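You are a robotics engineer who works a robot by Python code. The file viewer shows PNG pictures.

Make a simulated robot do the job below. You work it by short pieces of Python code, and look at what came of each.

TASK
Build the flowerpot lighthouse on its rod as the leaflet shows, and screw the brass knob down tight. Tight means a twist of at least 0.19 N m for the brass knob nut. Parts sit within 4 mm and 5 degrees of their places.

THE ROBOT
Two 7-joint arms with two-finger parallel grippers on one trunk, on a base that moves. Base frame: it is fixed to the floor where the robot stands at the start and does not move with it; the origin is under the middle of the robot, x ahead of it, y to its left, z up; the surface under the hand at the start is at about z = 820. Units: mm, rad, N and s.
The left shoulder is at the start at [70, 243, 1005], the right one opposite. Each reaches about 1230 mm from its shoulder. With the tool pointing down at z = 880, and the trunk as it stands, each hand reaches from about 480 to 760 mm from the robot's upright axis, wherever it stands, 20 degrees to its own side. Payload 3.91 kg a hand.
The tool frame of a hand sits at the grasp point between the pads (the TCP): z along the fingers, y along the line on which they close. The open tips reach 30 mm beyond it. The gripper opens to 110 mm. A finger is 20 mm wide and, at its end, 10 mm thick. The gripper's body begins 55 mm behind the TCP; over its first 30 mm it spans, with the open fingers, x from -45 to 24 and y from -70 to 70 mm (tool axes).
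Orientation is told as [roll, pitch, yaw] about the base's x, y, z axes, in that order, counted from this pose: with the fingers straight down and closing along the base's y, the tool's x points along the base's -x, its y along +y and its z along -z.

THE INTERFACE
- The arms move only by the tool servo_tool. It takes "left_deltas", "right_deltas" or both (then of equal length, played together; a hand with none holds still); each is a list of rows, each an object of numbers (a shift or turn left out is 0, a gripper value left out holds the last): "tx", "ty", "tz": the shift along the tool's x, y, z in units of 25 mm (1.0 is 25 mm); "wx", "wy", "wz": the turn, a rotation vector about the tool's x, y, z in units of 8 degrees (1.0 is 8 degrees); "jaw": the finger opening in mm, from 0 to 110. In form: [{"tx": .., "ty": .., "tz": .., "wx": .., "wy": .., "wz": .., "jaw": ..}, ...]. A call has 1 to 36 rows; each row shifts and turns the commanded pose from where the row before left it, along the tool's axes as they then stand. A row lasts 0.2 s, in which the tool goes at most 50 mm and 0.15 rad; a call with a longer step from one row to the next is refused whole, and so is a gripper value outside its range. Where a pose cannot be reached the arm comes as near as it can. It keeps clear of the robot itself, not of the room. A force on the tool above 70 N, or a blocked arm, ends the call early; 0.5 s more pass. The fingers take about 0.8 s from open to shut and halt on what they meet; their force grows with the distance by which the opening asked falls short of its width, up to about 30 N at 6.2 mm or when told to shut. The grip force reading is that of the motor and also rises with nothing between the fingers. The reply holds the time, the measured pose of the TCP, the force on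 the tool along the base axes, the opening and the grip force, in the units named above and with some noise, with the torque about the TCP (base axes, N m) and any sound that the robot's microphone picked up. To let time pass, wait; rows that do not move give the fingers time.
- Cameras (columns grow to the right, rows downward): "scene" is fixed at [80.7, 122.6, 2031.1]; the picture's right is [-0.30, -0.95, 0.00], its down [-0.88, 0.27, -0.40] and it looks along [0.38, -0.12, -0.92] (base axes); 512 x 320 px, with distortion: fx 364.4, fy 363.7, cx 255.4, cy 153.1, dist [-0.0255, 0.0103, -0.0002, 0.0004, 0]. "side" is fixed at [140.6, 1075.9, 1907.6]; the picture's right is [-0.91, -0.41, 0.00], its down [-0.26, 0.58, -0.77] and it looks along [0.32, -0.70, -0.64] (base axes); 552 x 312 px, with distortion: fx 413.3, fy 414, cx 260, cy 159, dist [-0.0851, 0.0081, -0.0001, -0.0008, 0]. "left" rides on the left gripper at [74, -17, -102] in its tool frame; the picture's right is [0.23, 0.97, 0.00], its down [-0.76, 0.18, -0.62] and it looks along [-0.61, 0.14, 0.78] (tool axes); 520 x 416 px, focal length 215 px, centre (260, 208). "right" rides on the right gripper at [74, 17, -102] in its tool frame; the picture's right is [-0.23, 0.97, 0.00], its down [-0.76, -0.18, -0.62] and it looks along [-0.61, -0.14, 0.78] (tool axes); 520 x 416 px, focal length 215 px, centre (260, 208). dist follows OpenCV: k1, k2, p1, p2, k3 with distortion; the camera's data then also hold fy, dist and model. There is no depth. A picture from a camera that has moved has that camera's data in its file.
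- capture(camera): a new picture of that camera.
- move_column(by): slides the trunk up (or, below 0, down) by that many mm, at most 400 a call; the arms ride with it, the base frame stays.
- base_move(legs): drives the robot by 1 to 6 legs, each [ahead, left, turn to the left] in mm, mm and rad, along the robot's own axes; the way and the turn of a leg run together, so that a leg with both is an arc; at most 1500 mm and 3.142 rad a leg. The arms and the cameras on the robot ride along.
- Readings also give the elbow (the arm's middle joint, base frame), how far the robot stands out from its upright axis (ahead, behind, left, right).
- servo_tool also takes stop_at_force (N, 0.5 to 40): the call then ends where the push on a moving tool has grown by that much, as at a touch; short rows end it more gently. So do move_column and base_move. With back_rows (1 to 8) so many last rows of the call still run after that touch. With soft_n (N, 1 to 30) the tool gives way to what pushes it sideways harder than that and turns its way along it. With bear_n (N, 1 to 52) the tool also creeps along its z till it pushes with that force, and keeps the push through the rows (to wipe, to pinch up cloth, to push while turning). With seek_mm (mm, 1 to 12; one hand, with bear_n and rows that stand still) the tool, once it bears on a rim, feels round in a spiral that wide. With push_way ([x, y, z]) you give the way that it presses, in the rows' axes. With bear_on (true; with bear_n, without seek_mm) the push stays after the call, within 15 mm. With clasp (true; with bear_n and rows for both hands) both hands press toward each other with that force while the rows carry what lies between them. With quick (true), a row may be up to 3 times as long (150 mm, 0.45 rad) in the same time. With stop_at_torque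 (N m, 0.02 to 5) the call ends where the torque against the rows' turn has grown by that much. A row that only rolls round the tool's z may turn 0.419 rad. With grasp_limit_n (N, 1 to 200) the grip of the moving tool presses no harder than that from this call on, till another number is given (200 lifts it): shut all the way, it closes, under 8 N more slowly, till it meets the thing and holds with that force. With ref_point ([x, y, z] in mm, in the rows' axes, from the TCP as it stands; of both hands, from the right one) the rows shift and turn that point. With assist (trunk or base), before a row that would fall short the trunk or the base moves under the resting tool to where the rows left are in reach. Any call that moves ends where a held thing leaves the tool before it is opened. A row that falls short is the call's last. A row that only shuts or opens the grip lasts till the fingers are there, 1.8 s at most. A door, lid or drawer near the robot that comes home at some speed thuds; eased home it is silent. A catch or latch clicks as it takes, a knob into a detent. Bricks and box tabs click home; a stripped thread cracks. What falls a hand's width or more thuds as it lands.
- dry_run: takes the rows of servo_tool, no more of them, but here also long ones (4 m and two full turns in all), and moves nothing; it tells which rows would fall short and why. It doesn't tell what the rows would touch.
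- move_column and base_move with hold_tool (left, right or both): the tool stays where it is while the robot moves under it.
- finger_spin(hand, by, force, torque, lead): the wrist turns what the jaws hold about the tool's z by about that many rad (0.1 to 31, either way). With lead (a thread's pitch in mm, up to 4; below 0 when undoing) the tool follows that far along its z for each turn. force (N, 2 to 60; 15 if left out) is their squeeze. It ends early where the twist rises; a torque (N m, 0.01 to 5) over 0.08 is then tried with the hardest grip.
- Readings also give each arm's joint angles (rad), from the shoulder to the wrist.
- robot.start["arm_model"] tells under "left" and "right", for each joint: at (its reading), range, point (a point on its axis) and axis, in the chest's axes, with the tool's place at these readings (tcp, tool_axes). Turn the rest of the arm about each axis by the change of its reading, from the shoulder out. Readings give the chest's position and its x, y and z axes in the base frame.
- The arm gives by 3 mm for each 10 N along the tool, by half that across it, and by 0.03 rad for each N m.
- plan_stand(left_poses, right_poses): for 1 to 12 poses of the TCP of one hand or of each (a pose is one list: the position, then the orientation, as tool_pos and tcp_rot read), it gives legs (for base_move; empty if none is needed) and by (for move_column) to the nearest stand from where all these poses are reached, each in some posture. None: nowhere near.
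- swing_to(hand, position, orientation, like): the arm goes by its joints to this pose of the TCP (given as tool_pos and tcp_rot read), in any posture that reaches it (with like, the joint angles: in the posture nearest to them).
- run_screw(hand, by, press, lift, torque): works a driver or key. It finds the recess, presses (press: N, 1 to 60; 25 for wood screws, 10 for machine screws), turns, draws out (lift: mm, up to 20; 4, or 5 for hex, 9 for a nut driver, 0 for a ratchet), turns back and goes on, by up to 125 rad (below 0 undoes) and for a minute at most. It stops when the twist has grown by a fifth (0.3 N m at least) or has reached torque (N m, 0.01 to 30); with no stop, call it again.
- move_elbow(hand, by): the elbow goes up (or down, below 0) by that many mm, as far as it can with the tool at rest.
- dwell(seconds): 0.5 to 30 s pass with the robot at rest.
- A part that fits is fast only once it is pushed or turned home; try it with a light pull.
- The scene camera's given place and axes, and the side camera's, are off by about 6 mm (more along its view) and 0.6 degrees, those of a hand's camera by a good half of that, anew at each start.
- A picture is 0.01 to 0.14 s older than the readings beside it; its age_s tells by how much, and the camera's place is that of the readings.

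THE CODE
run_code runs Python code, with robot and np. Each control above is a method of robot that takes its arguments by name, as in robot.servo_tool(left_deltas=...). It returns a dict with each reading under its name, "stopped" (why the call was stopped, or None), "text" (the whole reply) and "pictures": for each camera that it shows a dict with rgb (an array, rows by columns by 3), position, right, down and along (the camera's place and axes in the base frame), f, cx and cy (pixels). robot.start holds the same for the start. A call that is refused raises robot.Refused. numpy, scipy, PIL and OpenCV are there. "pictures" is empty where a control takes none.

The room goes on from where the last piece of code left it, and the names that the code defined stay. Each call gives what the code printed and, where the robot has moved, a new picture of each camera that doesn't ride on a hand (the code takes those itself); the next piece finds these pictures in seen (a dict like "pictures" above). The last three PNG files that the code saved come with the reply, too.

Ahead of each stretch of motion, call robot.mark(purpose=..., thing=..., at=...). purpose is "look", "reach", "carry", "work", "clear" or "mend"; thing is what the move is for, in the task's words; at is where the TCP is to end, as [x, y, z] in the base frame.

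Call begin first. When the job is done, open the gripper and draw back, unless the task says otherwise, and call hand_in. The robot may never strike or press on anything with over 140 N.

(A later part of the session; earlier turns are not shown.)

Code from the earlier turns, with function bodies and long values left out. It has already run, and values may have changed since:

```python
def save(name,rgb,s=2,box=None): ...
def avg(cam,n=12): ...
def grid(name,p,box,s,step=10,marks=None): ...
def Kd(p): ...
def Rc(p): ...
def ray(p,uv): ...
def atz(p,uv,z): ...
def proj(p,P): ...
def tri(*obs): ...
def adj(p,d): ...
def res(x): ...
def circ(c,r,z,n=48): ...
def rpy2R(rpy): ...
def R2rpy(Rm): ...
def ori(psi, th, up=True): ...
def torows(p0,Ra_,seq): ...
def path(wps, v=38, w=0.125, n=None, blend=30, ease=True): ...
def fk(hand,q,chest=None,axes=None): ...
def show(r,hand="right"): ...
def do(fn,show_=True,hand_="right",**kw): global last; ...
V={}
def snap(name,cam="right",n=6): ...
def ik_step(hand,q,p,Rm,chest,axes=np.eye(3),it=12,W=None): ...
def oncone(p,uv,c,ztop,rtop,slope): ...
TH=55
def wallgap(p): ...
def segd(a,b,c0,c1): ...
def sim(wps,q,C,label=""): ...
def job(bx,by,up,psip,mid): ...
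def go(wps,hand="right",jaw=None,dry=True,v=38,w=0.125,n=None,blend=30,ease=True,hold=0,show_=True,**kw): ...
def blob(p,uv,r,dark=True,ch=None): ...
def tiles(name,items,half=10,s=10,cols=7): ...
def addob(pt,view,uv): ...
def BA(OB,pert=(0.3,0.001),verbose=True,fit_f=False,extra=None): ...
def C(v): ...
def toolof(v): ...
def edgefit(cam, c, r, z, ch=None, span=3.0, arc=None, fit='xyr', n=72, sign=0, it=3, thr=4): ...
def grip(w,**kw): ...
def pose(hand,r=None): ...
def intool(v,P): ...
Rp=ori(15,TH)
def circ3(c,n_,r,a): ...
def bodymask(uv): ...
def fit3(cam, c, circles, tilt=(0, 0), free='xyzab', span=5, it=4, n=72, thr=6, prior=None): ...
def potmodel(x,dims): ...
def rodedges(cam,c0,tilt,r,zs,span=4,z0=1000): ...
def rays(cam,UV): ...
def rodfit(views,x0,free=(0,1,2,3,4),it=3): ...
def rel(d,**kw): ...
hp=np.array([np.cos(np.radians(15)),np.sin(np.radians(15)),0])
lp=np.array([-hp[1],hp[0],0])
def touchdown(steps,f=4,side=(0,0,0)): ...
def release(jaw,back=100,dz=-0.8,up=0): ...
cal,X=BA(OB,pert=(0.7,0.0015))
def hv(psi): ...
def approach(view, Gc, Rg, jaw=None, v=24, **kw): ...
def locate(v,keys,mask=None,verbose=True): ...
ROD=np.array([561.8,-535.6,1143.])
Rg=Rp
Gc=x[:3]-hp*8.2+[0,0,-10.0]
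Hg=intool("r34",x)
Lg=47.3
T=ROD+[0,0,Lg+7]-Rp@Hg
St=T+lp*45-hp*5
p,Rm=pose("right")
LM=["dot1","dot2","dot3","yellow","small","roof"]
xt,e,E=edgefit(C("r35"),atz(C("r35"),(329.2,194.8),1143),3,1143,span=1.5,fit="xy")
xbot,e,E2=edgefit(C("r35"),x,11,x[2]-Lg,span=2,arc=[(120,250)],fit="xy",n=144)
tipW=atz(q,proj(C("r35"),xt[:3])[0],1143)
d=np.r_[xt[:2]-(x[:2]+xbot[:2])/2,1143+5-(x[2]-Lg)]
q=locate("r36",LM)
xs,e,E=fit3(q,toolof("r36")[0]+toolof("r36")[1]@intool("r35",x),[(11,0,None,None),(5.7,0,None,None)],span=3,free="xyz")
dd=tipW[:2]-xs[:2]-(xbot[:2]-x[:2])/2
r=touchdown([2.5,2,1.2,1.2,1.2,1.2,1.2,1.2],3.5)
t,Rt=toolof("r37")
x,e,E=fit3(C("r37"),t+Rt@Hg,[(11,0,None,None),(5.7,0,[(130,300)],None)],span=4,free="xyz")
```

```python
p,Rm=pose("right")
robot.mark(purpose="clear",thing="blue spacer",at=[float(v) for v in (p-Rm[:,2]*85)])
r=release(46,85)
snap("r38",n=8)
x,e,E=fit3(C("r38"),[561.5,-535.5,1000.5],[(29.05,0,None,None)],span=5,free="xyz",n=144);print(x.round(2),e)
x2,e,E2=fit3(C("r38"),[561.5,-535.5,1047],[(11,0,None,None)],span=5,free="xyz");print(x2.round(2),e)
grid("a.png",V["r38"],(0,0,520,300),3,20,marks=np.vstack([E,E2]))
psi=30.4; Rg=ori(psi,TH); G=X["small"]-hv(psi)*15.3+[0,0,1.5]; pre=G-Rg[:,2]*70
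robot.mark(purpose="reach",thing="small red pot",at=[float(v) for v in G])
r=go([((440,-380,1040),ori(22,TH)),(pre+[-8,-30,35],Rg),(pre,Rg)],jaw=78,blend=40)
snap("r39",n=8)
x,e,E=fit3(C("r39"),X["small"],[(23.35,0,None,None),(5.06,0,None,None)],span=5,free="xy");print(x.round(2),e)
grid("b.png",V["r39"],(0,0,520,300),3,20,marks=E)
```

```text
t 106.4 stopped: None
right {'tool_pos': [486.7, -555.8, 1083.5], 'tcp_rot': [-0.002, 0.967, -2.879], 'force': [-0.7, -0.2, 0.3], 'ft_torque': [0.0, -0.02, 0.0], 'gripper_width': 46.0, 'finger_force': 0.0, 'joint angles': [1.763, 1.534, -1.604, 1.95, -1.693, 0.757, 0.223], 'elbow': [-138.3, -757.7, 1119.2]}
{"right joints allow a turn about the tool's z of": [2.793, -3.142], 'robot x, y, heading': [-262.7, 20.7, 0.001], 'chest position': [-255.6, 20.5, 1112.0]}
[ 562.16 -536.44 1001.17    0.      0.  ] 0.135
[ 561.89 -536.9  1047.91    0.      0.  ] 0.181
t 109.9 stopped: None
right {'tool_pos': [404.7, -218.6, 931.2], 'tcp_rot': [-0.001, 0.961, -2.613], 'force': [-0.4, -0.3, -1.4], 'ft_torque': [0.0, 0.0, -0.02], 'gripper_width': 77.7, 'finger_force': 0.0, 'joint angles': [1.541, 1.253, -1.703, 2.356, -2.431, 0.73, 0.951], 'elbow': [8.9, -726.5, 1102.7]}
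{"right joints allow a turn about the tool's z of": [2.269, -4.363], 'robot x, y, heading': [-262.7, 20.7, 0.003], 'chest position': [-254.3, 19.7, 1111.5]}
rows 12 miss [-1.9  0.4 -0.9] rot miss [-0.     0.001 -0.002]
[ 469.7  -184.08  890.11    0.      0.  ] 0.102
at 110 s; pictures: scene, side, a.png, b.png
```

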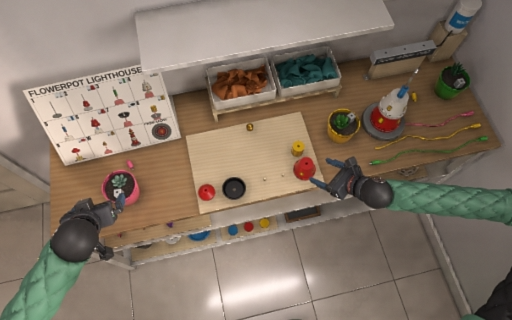

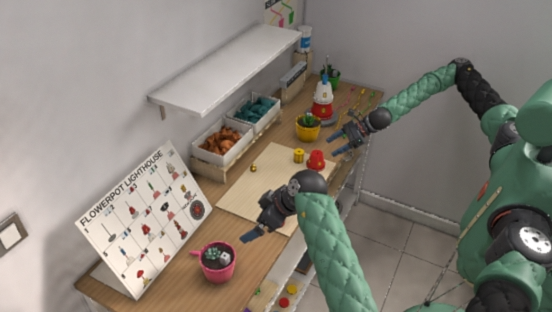

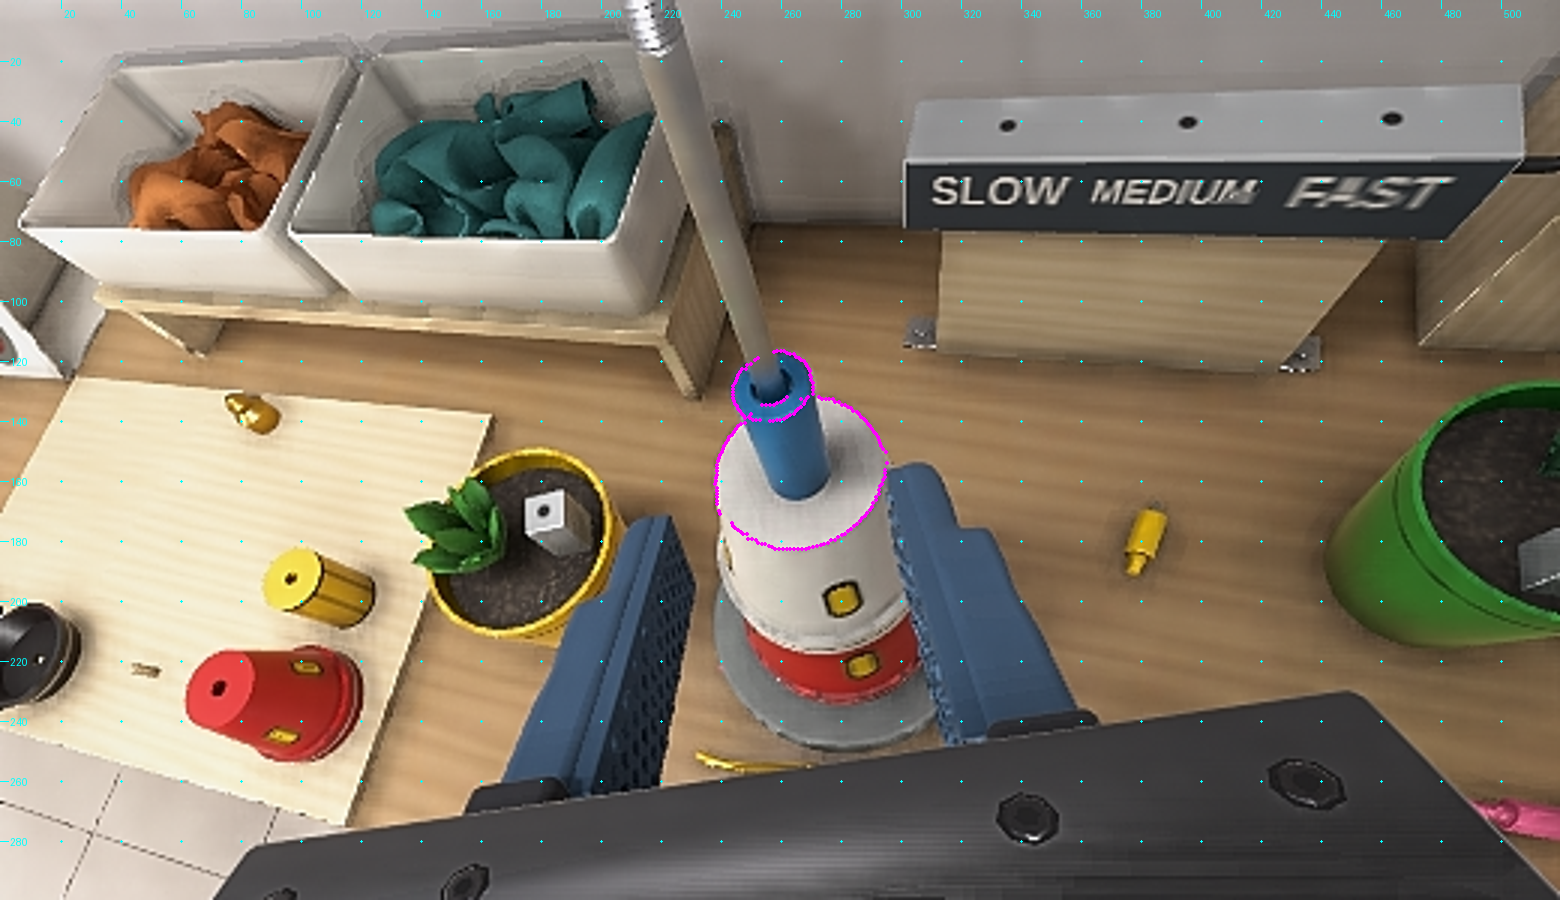

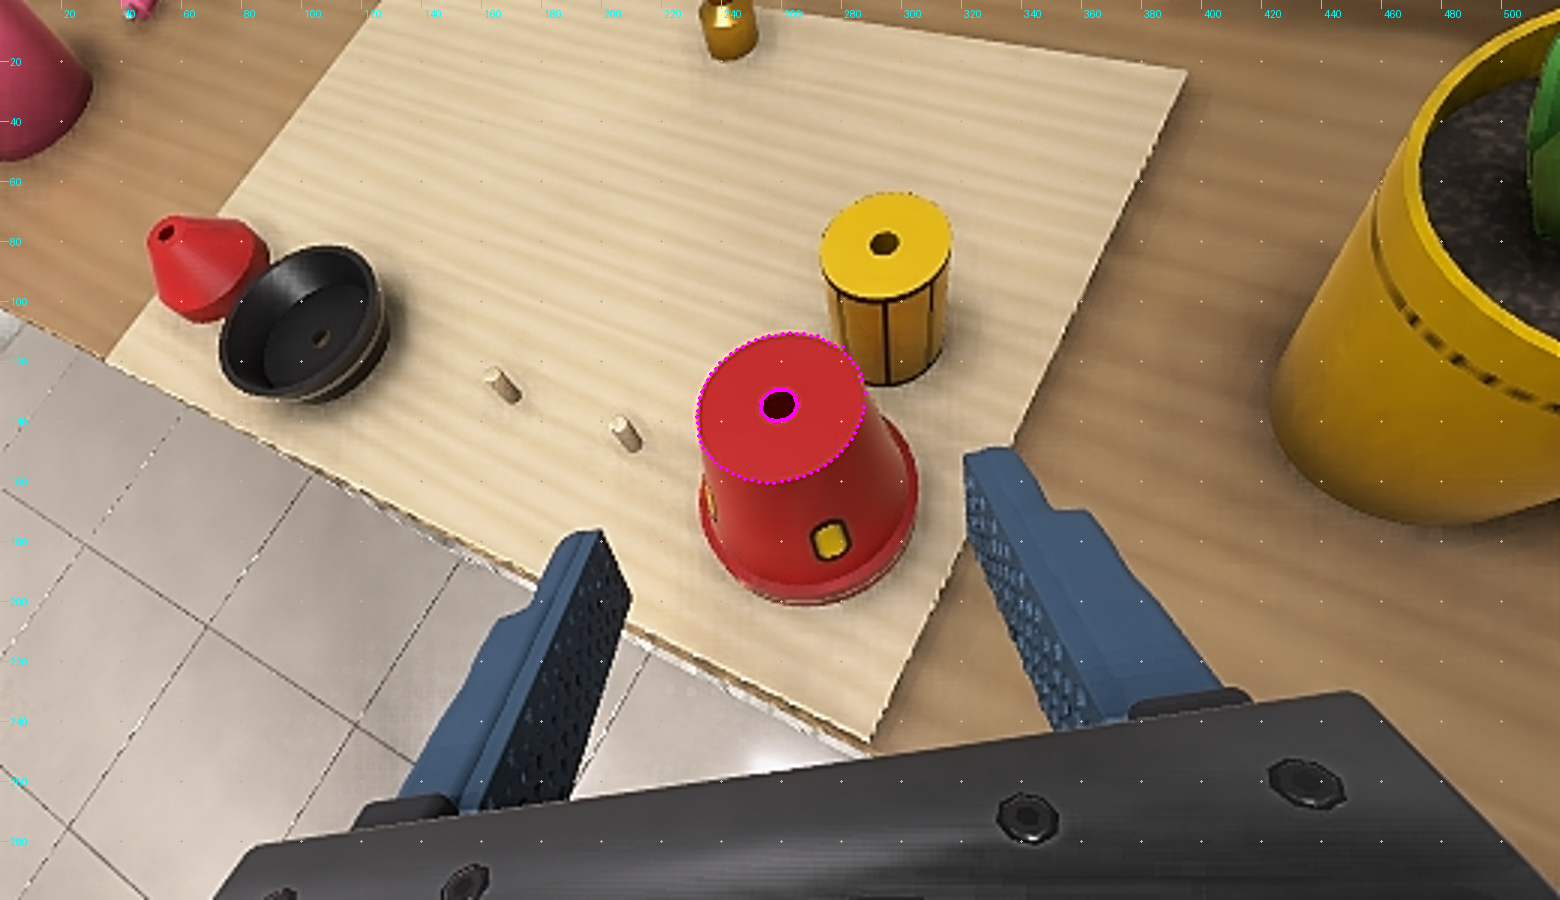

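```python
Gc=x[:3]-hv(psi)*15.3+[0,0,1.0]
r=approach("r39",Gc,Rg,jaw=74)
snap("r40",n=6)
cs=[(23.35,0,None,None),(5.06,0,None,None)]
x,e,E=fit3(C("r40"),X["small"],cs,span=6,free="xyz");print(x.round(2),e,intool("r40",x).round(2))
assert abs(intool("r40",x)[1])<3
r=grip(0,grasp_limit_n=22)
snap("r41",n=6)
x,e,E=fit3(C("r41"),x[:3],cs,span=6,free="xyzab");print(x.round(3),e,intool("r41",x).round(2))
Hw=intool("r41",x); assert 50<r["right_gripper_width"]<62
ROD=np.array([562.2,-535.8,1143.])
T=ROD+[0,0,64.3+16]-Rp@Hw
robot.mark(purpose="carry",thing="small red pot",at=[float(T[0]),float(T[1]),1052])
p,Rm=pose("right")
r=go([(p+[0,0,130],Rm),(T+[-15,120,4],Rp),(T,Rp)],blend=45)
snap("r42",n=8)
t,Rt=toolof("r42")
x,e,E=fit3(C("r42"),t+Rt@Hw,[cs[0],(5.06,0,[(130,300)],None)],span=6,free="xyzab");print(x.round(3),e,intool("r42",x).round(2))
grid("a.png",V["r42"],(0,0,520,300),3,20,marks=E)
```

```text
t 111.5 stopped: None
right {'tool_pos': [456.4, -190.1, 891.8], 'tcp_rot': [-0.001, 0.96, -2.603], 'force': [-1.0, 0.9, 0.6], 'ft_torque': [0.01, 0.0, -0.02], 'gripper_width': 73.9, 'finger_force': 0.0, 'joint angles': [1.501, 1.133, -1.73, 2.239, -2.515, 0.696, 1.005], 'elbow': [65.3, -698.0, 1087.5]}
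{"right joints allow a turn about the tool's z of": [3.491, -4.538], 'robot x, y, heading': [-262.7, 20.7, 0.003], 'chest position': [-253.9, 19.9, 1111.4]}
rows 5 miss [ 1.1 -0.1 -0.1] rot miss [-0.002  0.001  0.008]
[ 470.36 -183.64  890.3     0.      0.  ] 0.097 [ 8.37 -0.19 12.73]
t 112.6 stopped: None
right {'tool_pos': [456.7, -190.8, 892.1], 'tcp_rot': [0.004, 0.957, -2.601], 'force': [1.5, -0.4, 0.3], 'mean force': [0.03, -0.04, 0.14], 'ft_torque': [0.07, 0.03, 0.0], 'gripper_width': 57.0, 'finger_force': 20.8, 'joint angles': [1.503, 1.133, -1.73, 2.238, -2.51, 0.7, 1.0], 'elbow': [66.6, -695.8, 1087.3]}
{"right joints allow a turn about the tool's z of": [3.491, -4.538], 'robot x, y, heading': [-262.7, 20.7, 0.001], 'chest position': [-253.9, 20.0, 1111.4]}
[ 469.32  -183.775  890.899    0.013    0.003] 0.089 [ 8.13 -0.16 12.45]
t 117.2 stopped: None
right {'tool_pos': [546.4, -540.6, 1220.5], 'tcp_rot': [-0.003, 0.963, -2.888], 'force': [0.2, -0.7, -1.6], 'ft_torque': [0.01, 0.0, 0.03], 'gripper_width': 56.9, 'finger_force': 19.5, 'joint angles': [1.918, 1.36, -1.55, 1.772, -1.604, 0.955, 0.208], 'elbow': [-53.0, -745.4, 1164.3]}
{"right joints allow a turn about the tool's z of": [2.793, -3.142], 'robot x, y, heading': [-262.7, 20.7, 0.001], 'chest position': [-254.4, 20.0, 1110.4]}
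rows 17 miss [-1.1 -1.  -2.4] rot miss [ 0.003 -0.002 -0.006]
[ 561.349 -537.215 1221.322   -0.009   -0.011] 0.136 [ 7.84 -0.08 12.6 ]
at 117 s; pictures: scene, side, a.png
```

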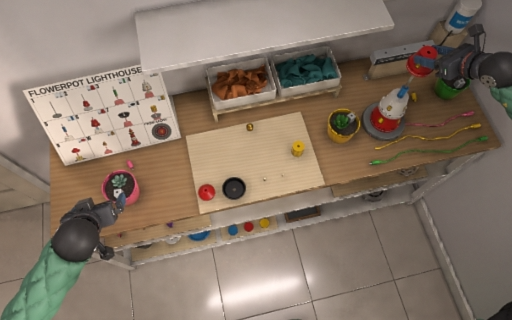

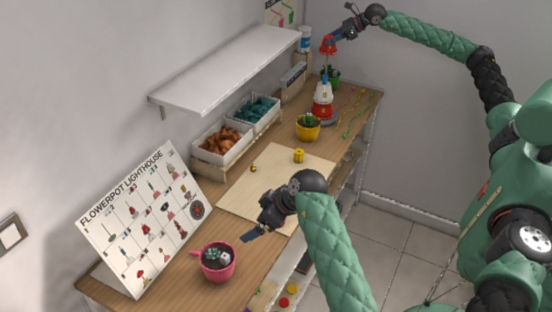

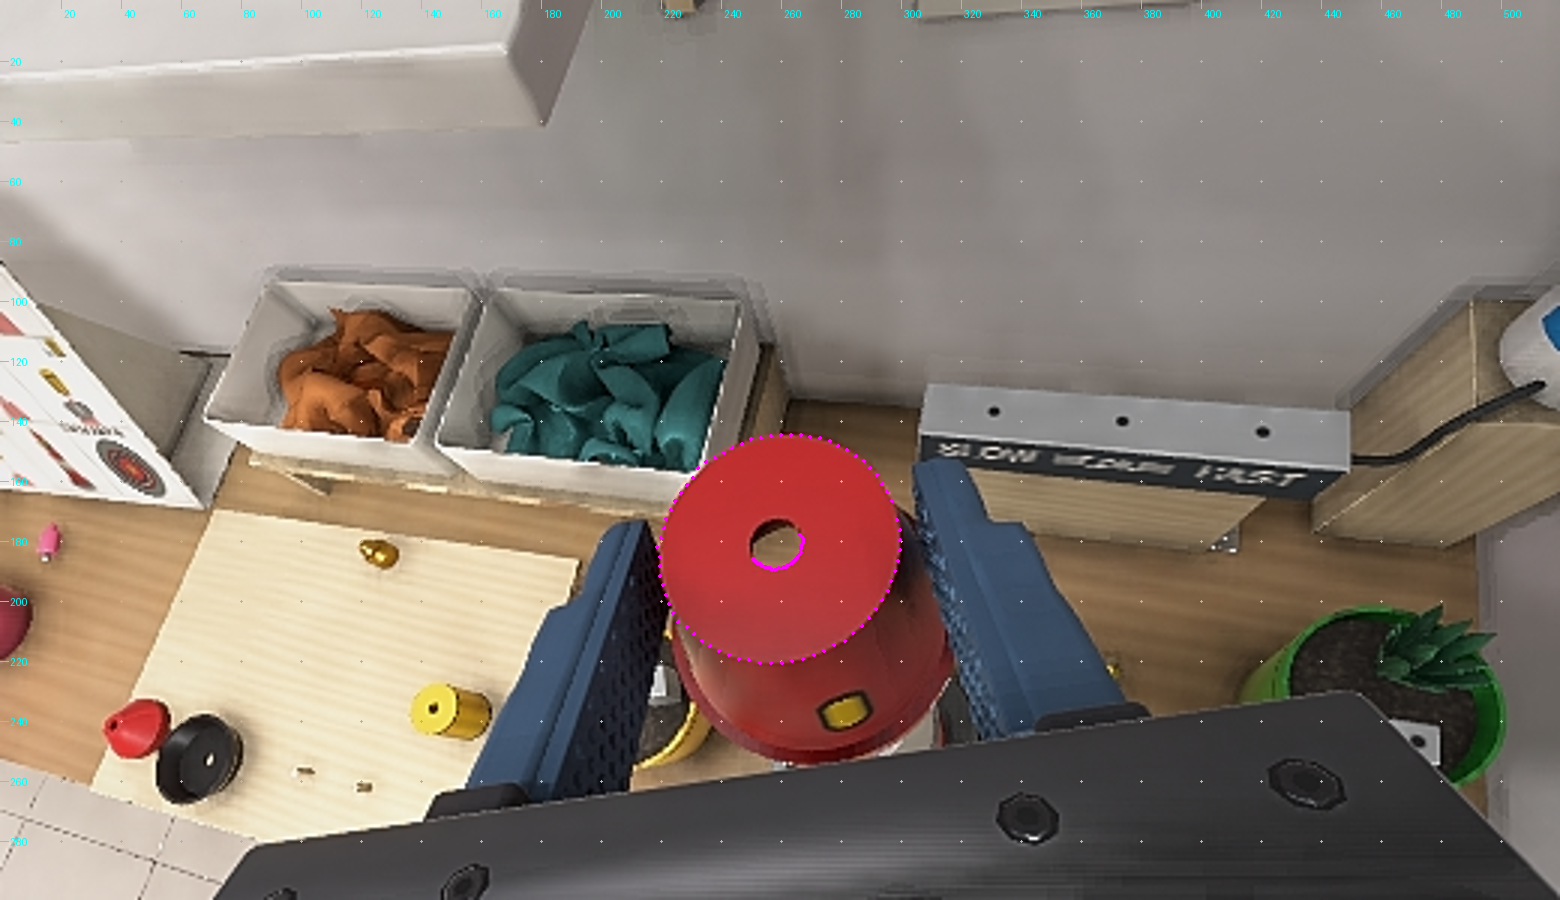

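```python
Hw=intool("r42",x)
p,Rm=pose("right"); d=ROD+[0,0,9]-(p+Rm@Hw); print(d)
r=rel(d,v=22)
snap("r43",n=12)
t,Rt=toolof("r43")
x,e,E=fit3(C("r43"),t+Rt@Hw,[cs[0]],span=4,free="xyz");print(x.round(3),e,intool("r43",x).round(2))
q=dict(V["r43"]);q["rgb"]=255*(q["rgb"]/255)**0.7
grid("b.png",q,(238,160,280,202),22,5,marks=proj(C("r43"),np.vstack([circ(x,3,ROD[2],24),circ(x,5.06,x[2],24)])))
print(proj(C("r43"),[x[0],x[1],1143]))
```

```text
[  1.13382561   1.21454474 -68.60799054]
t 118.6 stopped: None
right {'tool_pos': [549.0, -538.7, 1153.1], 'tcp_rot': [-0.001, 0.963, -2.888], 'force': [0.1, 0.6, -0.8], 'ft_torque': [-0.03, 0.02, 0.0], 'gripper_width': 56.9, 'finger_force': 19.5, 'joint angles': [1.834, 1.393, -1.58, 1.82, -1.662, 0.85, 0.234], 'elbow': [-68.3, -748.1, 1152.5]}
{"right joints allow a turn about the tool's z of": [2.793, -3.142], 'robot x, y, heading': [-262.7, 20.7, 0.003], 'chest position': [-254.7, 21.1, 1114.3]}
rows 5 miss [0.8 0.2 0.6] rot miss [-0.002  0.     0.   ]
[ 562.738 -536.2   1153.014    0.       0.   ] 0.133 [ 8.03 -0.09 12.41]
[[261.1406526  186.91268866]]
at 119 s; pictures: scene, side, b.png
```

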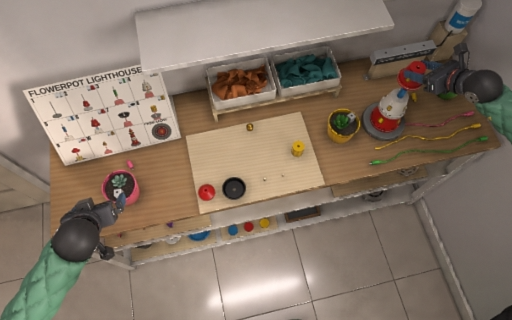

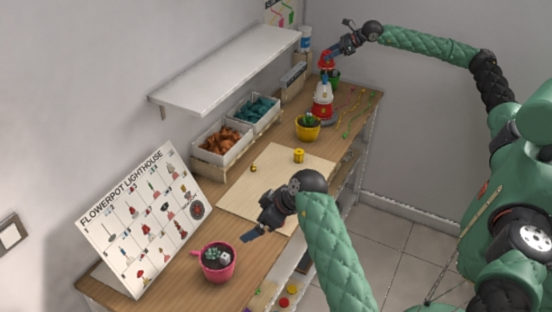

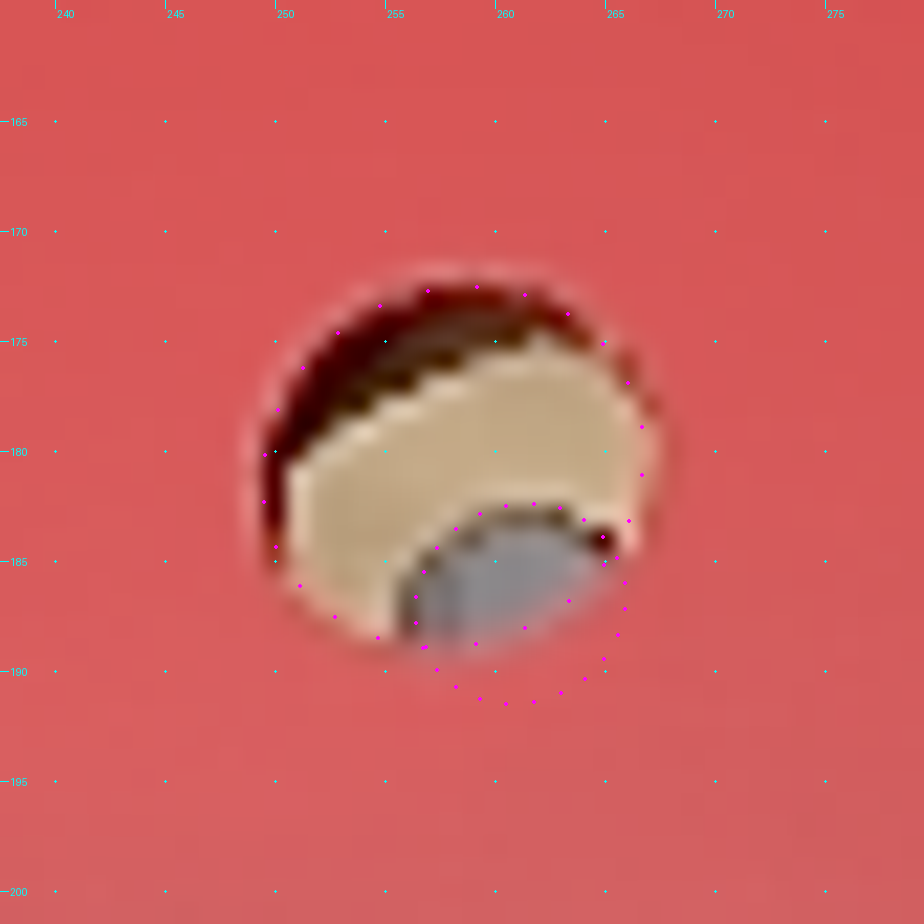

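```python
tip=atz(C("r43"),(261.4,187.8),1143); d=np.r_[tip[:2]-x[:2],0]; print(tip,d)
r=touchdown([1.5,2,2,2,2,3,4,5],3.5,side=d)
assert r["stopped"] is None
r=rel([0,0,-72],v=17,soft_n=2)
r=touchdown([2.5,2.5,1.5,1.2,1.2,1.2,1.2,1.2,1.2],4)
snap("r44",n=8)
t,Rt=toolof("r44")
x,e,E=fit3(C("r44"),t+Rt@Hw,[cs[0],(5.06,0,[(130,300)],None)],span=4,free="xyzab");print(x.round(3),e,intool("r44",x).round(2))
grid("a.png",V["r44"],(170,100,360,260),6,20,marks=E)
```

```text
[ 562.18504767 -536.44514006 1143.        ] [-0.5528975  -0.24476467  0.        ]
t 120.7 stopped: None
right {'tool_pos': [546.2, -537.1, 1132.0], 'tcp_rot': [-0.003, 0.963, -2.888], 'force': [0.7, 0.7, -1.7], 'ft_torque': [0.05, 0.01, 0.01], 'gripper_width': 56.9, 'finger_force': 19.8, 'joint angles': [1.806, 1.405, -1.587, 1.834, -1.679, 0.817, 0.243], 'elbow': [-74.0, -751.0, 1142.0]}
{"right joints allow a turn about the tool's z of": [2.618, -3.142], 'robot x, y, heading': [-262.7, 20.7, 0.001], 'chest position': [-254.7, 21.2, 1114.3]}
t 122.4 stopped: None
right {'tool_pos': [547.6, -537.2, 1059.6], 'tcp_rot': [-0.003, 0.963, -2.888], 'force': [-0.5, -0.5, -1.5], 'ft_torque': [-0.02, 0.03, -0.03], 'gripper_width': 56.9, 'finger_force': 19.8, 'joint angles': [1.707, 1.422, -1.611, 1.857, -1.751, 0.707, 0.274], 'elbow': [-78.8, -754.9, 1129.6]}
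{"right joints allow a turn about the tool's z of": [2.618, -3.142], 'robot x, y, heading': [-262.7, 20.7, 0.003], 'chest position': [-254.9, 21.1, 1114.4]}
rows 6 miss [0.9 0.4 0. ] rot miss [-0.001 -0.    -0.   ]
t 123.8 stopped: stopped in row 5 (right hand): the force on the tool changed by as much as was asked; the commanded pose now lies on the row's line, as far along as the tool got
right {'tool_pos': [546.6, -538.3, 1054.7], 'tcp_rot': [-0.001, 0.963, -2.886], 'force': [-0.7, -0.1, 0.4], 'ft_torque': [0.0, -0.02, 0.01], 'gripper_width': 56.6, 'finger_force': 20.2, 'joint angles': [1.698, 1.424, -1.609, 1.857, -1.756, 0.7, 0.274], 'elbow': [-82.4, -752.7, 1132.2]}
{"right joints allow a turn about the tool's z of": [2.618, -3.142], 'robot x, y, heading': [-262.7, 20.7, 0.003], 'chest position': [-254.9, 21.2, 1114.3], 'stopped in row 5 (right hand)': "the force on the tool changed by as much as was asked; the commanded pose now lies on the row's line, as far along as the tool got"}
[ 562.747 -536.687 1054.603    0.011   -0.005] 0.08 [ 8.02 -0.08 12.73]
at 124 s; pictures: scene, side, a.png
```

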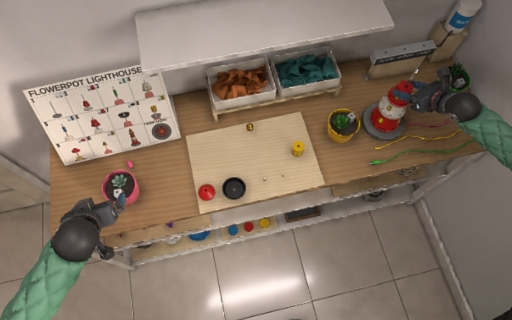

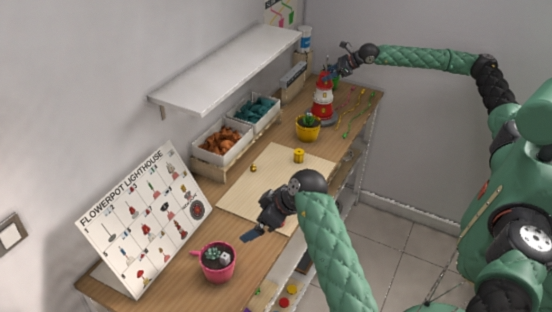

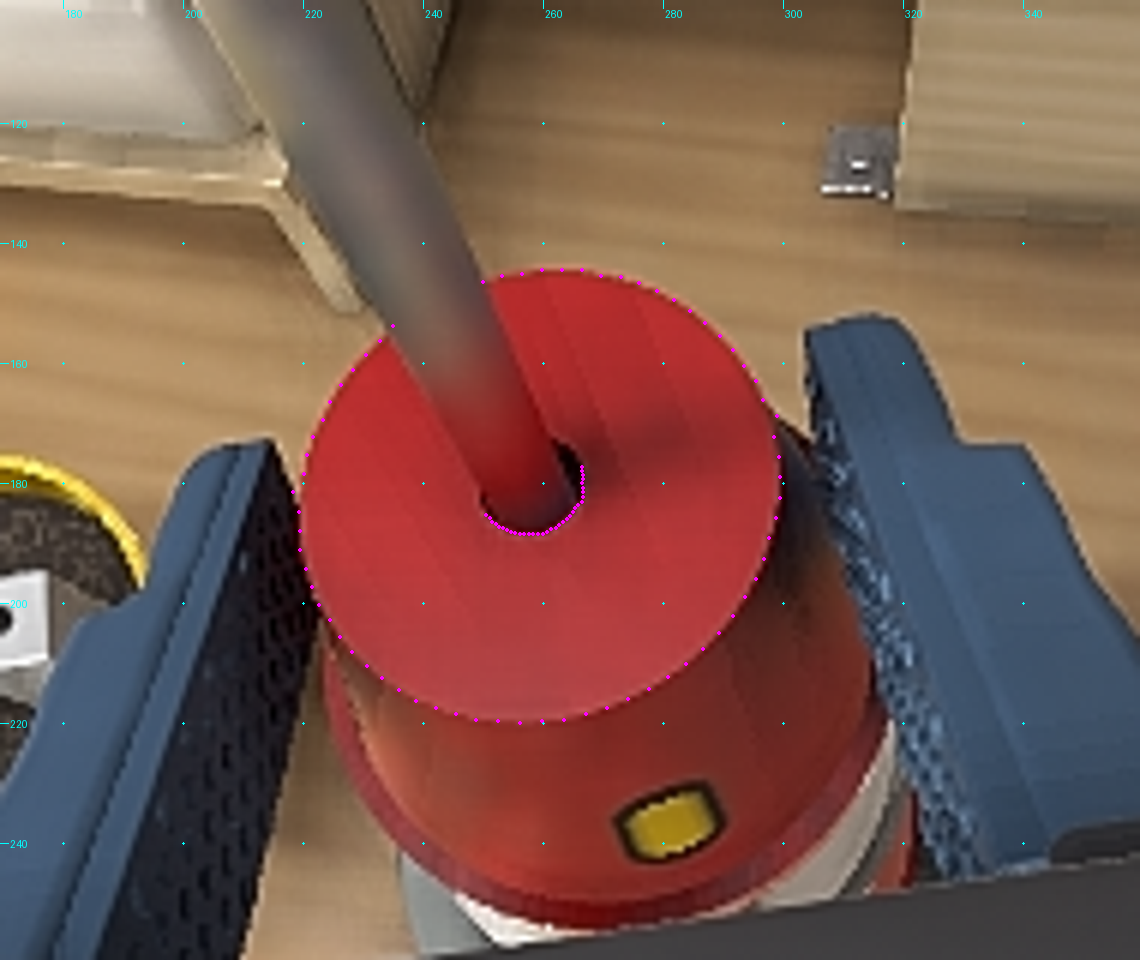

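```python
p,Rm=pose("right")
robot.mark(purpose="clear",thing="small red pot",at=[float(v) for v in (p-Rm[:,2]*80)])
r=release(80,80,dz=-2)
snap("r45",n=8)
x,e,E=fit3(C("r45"),[562,-536,1051],[(23.35,0,None,None)],span=5,free="xyzab",n=144);print(x.round(3),e)
grid("a.png",V["r45"],(0,0,520,300),3,20,marks=E)
for v in ["r16","r23","r32","r39","r6"]:
    print(v,[ (z,edgefit(C(v),X["dish"],39.5,z,span=4,arc=[(-30,200)])[0].round(1)[[0,1,3]]) for z in (843,846,849)])
md=np.vstack([circ(X["dish"],40,846),circ(X["dish"],33,825.8),circ(X["roof"],29,825.8),circ(X["roof"],29,831),circ(X["roof"],10,853.5)])
grid("b.png",V["r32"],(60,105,205,205),10,10,marks=proj(C("r32"),md))
grid("c.png",V["r39"],(40,60,140,145),12,10,marks=proj(C("r39"),md))
```

```text
t 125.7 stopped: None
right {'tool_pos': [482.6, -556.5, 1098.0], 'tcp_rot': [-0.003, 0.963, -2.889], 'force': [-0.5, 0.4, -0.6], 'ft_torque': [-0.02, -0.02, 0.03], 'gripper_width': 79.5, 'finger_force': 0.1, 'joint angles': [1.726, 1.534, -1.541, 1.953, -1.689, 0.787, 0.232], 'elbow': [-139.4, -759.9, 1125.3]}
{"right joints allow a turn about the tool's z of": [2.793, -3.142], 'robot x, y, heading': [-262.6, 20.7, 0.003], 'chest position': [-256.1, 19.1, 1115.4]}
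[ 562.314 -536.237 1053.617    0.002   -0.012] 0.099
r16 [(843, array([477.5,  73.6,  41. ])), (846, array([475.8,  70.3,  40.3])), (849, array([474.1,  67. ,  39.6]))]
r23 [(843, array([476.5,  72.4,  41.2])), (846, array([476.7,  69.1,  40.6])), (849, array([477. ,  65.7,  40. ]))]
r32 [(843, array([478.8,  73.1,  41.4])), (846, array([477.2,  70.4,  40.7])), (849, array([475.6,  67.8,  40. ]))]
r39 [(843, array([477. ,  71.5,  40.9])), (846, array([475.6,  66.6,  40.3])), (849, array([476.7,  69.4,  39.1]))]
r6 [(843, array([476.5,  71.6,  41.5])), (846, array([476.5,  70.4,  41. ])), (849, array([476.5,  69.3,  40.5]))]
at 126 s; pictures: scene, side, a.png, b.png, c.png
```

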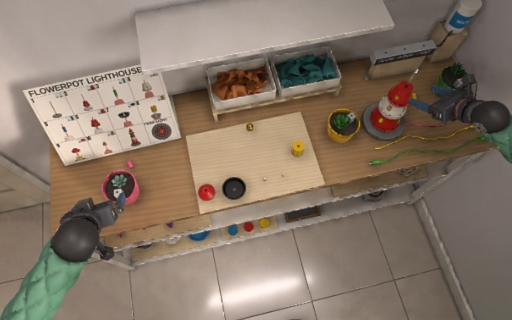

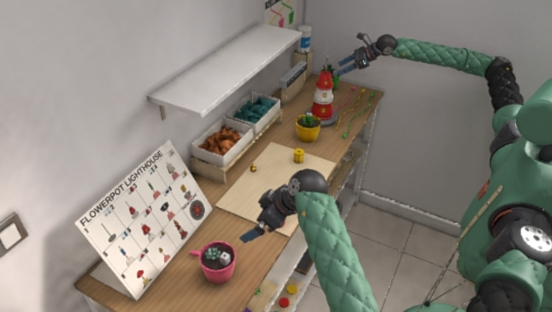

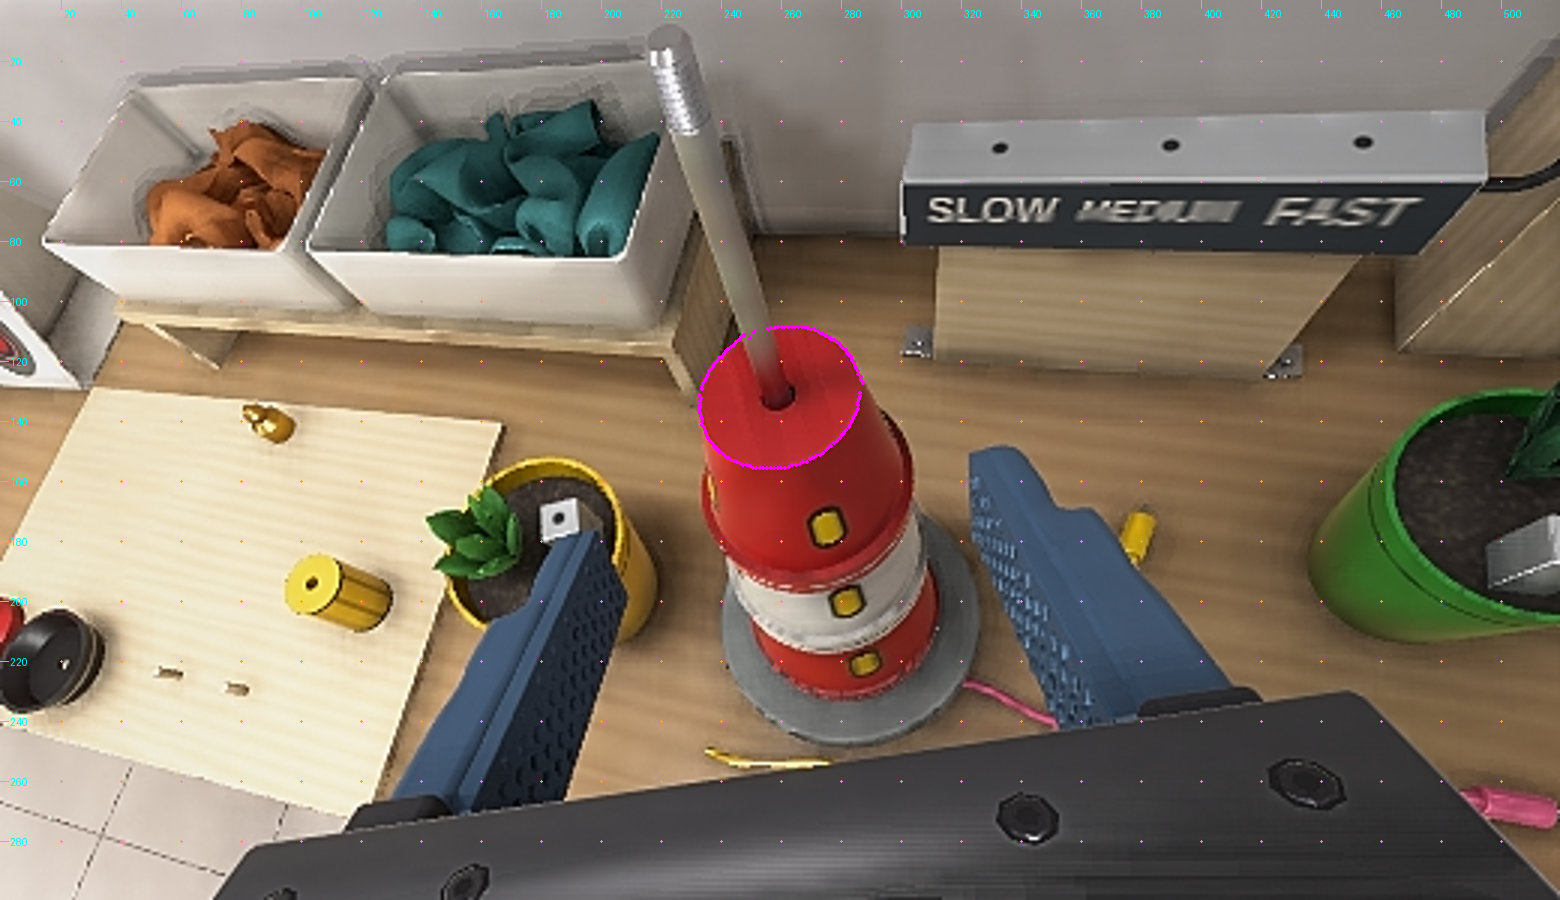

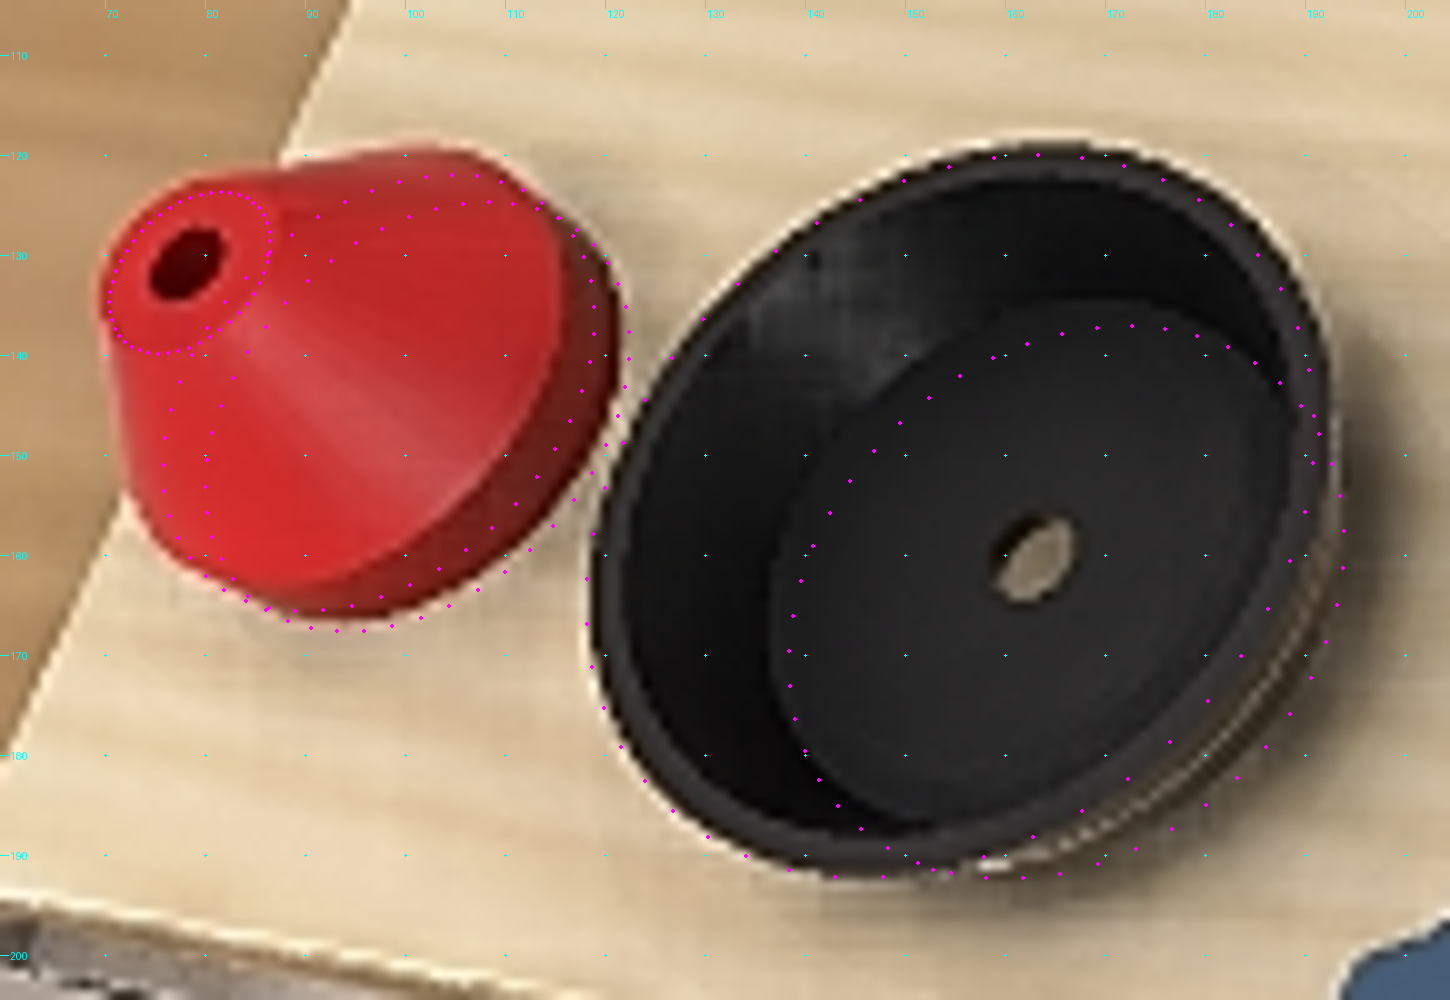

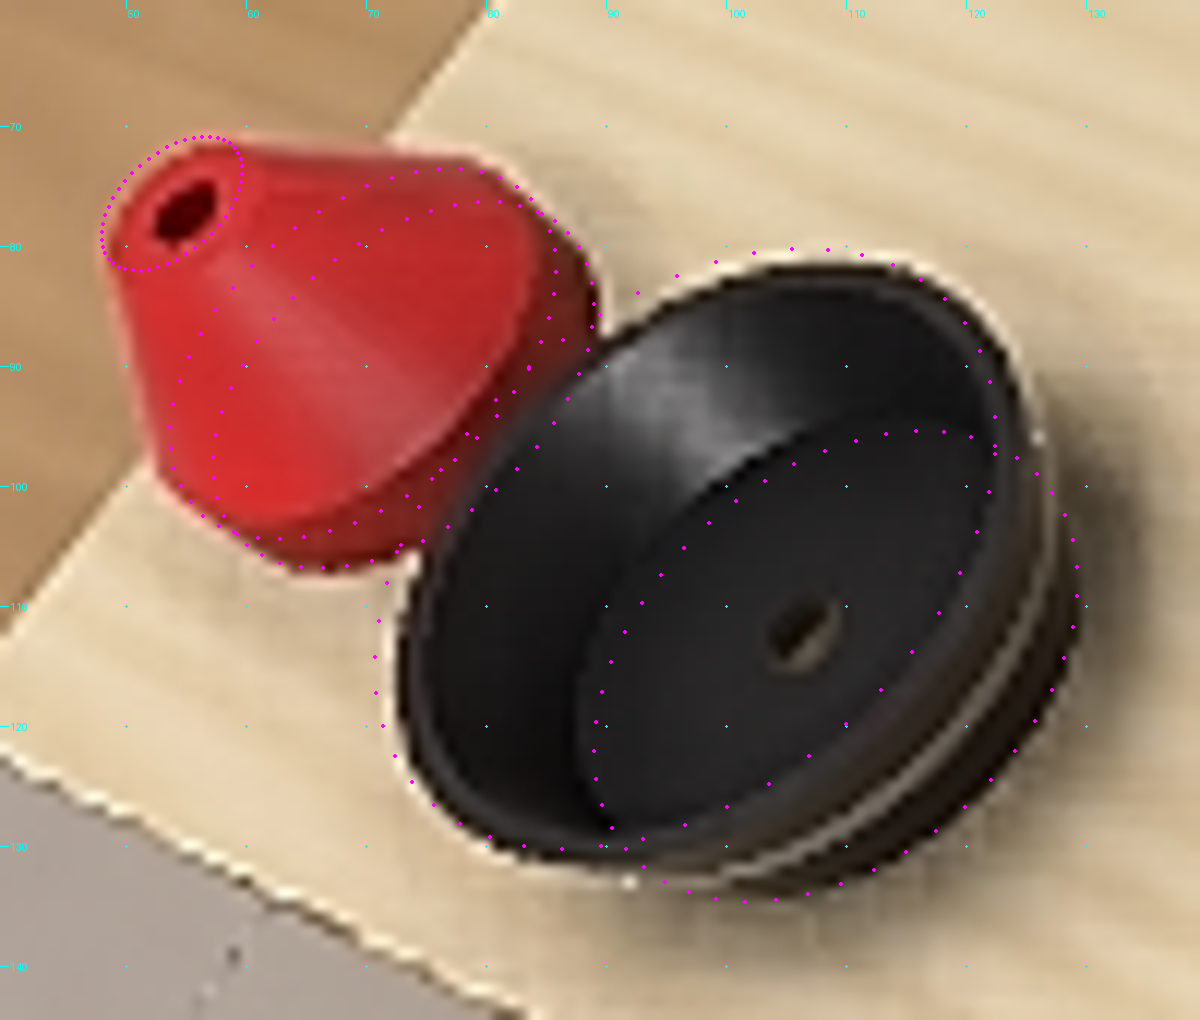

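```python
LM=["dot1","dot2","dot3","yellow","sens"]
for v,rr,z0 in [("r45",23.35,1052),("r38",29.05,1000.5),("r31",29.05,1000.5)]:
    q=locate(v,LM); xx,e,E=fit3(q,[562,-536,z0],[(rr,0,None,None)],span=4,free="xyz",n=144);print(xx.round(2),e)
q=locate("r45",LM)
grid("a.png",V["r45"],(205,0,250,60),16,5,marks=proj(q,np.vstack([circ((562,-536),3,1143,16),circ((562,-536),4,1129,16)])))
psi=25; Rg=ori(psi,TH); G=np.r_[X["dish"][:2],856.5]-hv(psi)*15; pre=G-Rg[:,2]*75
robot.mark(purpose="reach",thing="black dish (gallery)",at=[float(v) for v in G])
r=go([((440,-300,1040),ori(20,TH)),(pre+[-5,-70,50],Rg),(pre,Rg)],jaw=102,blend=40)
snap("r46",n=8)
x,e,E=edgefit(C("r46"),X["dish"],41,844.5,span=5,arc=[(-80,130)]);print(x.round(2),e)
x2,e,E2=edgefit(C("r46"),X["dish"],5,829,span=4);print(x2.round(2),e)
grid("b.png",V["r46"],(0,0,520,300),3,20,marks=np.vstack([E,E2]))
```

```text
r45 located by ['dot1', 'dot2', 'dot3', 'yellow', 'sens'] shift [-0.42 -0.04  0.49] res [0.14 0.15 0.16 0.04 0.05]
[ 561.93 -536.66 1054.23    0.      0.  ] 0.117
r38 located by ['dot1', 'dot2', 'dot3', 'yellow', 'sens'] shift [ 0.43  0.77 -0.45] res [0.09 0.22 0.09 0.11 0.09]
[ 562.73 -535.66 1000.87    0.      0.  ] 0.132
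r31 located by ['yellow', 'sens'] shift [ 0.97 -0.18  0.76] res [0.11 0.15]
[ 562.07 -535.73 1001.1     0.      0.  ] 0.09
r45 located by ['dot1', 'dot2', 'dot3', 'yellow', 'sens'] shift [-0.42 -0.04  0.49] res [0.14 0.15 0.16 0.04 0.05]
t 130.6 stopped: None
right {'tool_pos': [404.8, 42.3, 899.6], 'tcp_rot': [-0.001, 0.954, -2.701], 'force': [0.2, -0.9, 0.2], 'ft_torque': [-0.02, 0.01, 0.0], 'gripper_width': 101.3, 'finger_force': 0.1, 'joint angles': [1.44, 0.663, -1.658, 2.288, -2.705, 1.227, 1.396], 'elbow': [251.5, -527.2, 1052.6]}
{"right joints allow a turn about the tool's z of": [2.269, -5.236], 'robot x, y, heading': [-262.7, 20.8, 0.003], 'chest position': [-253.6, 22.4, 1111.7]}
rows 19 miss [-1.5  1.7  0.9] rot miss [-0.001  0.005  0.005]
[477.87  70.69 844.5   41.01] 0.10467976832401749
[478.47  70.99 829.     4.46] 0.20805452466489865
at 131 s; pictures: scene, side, a.png, b.png
```

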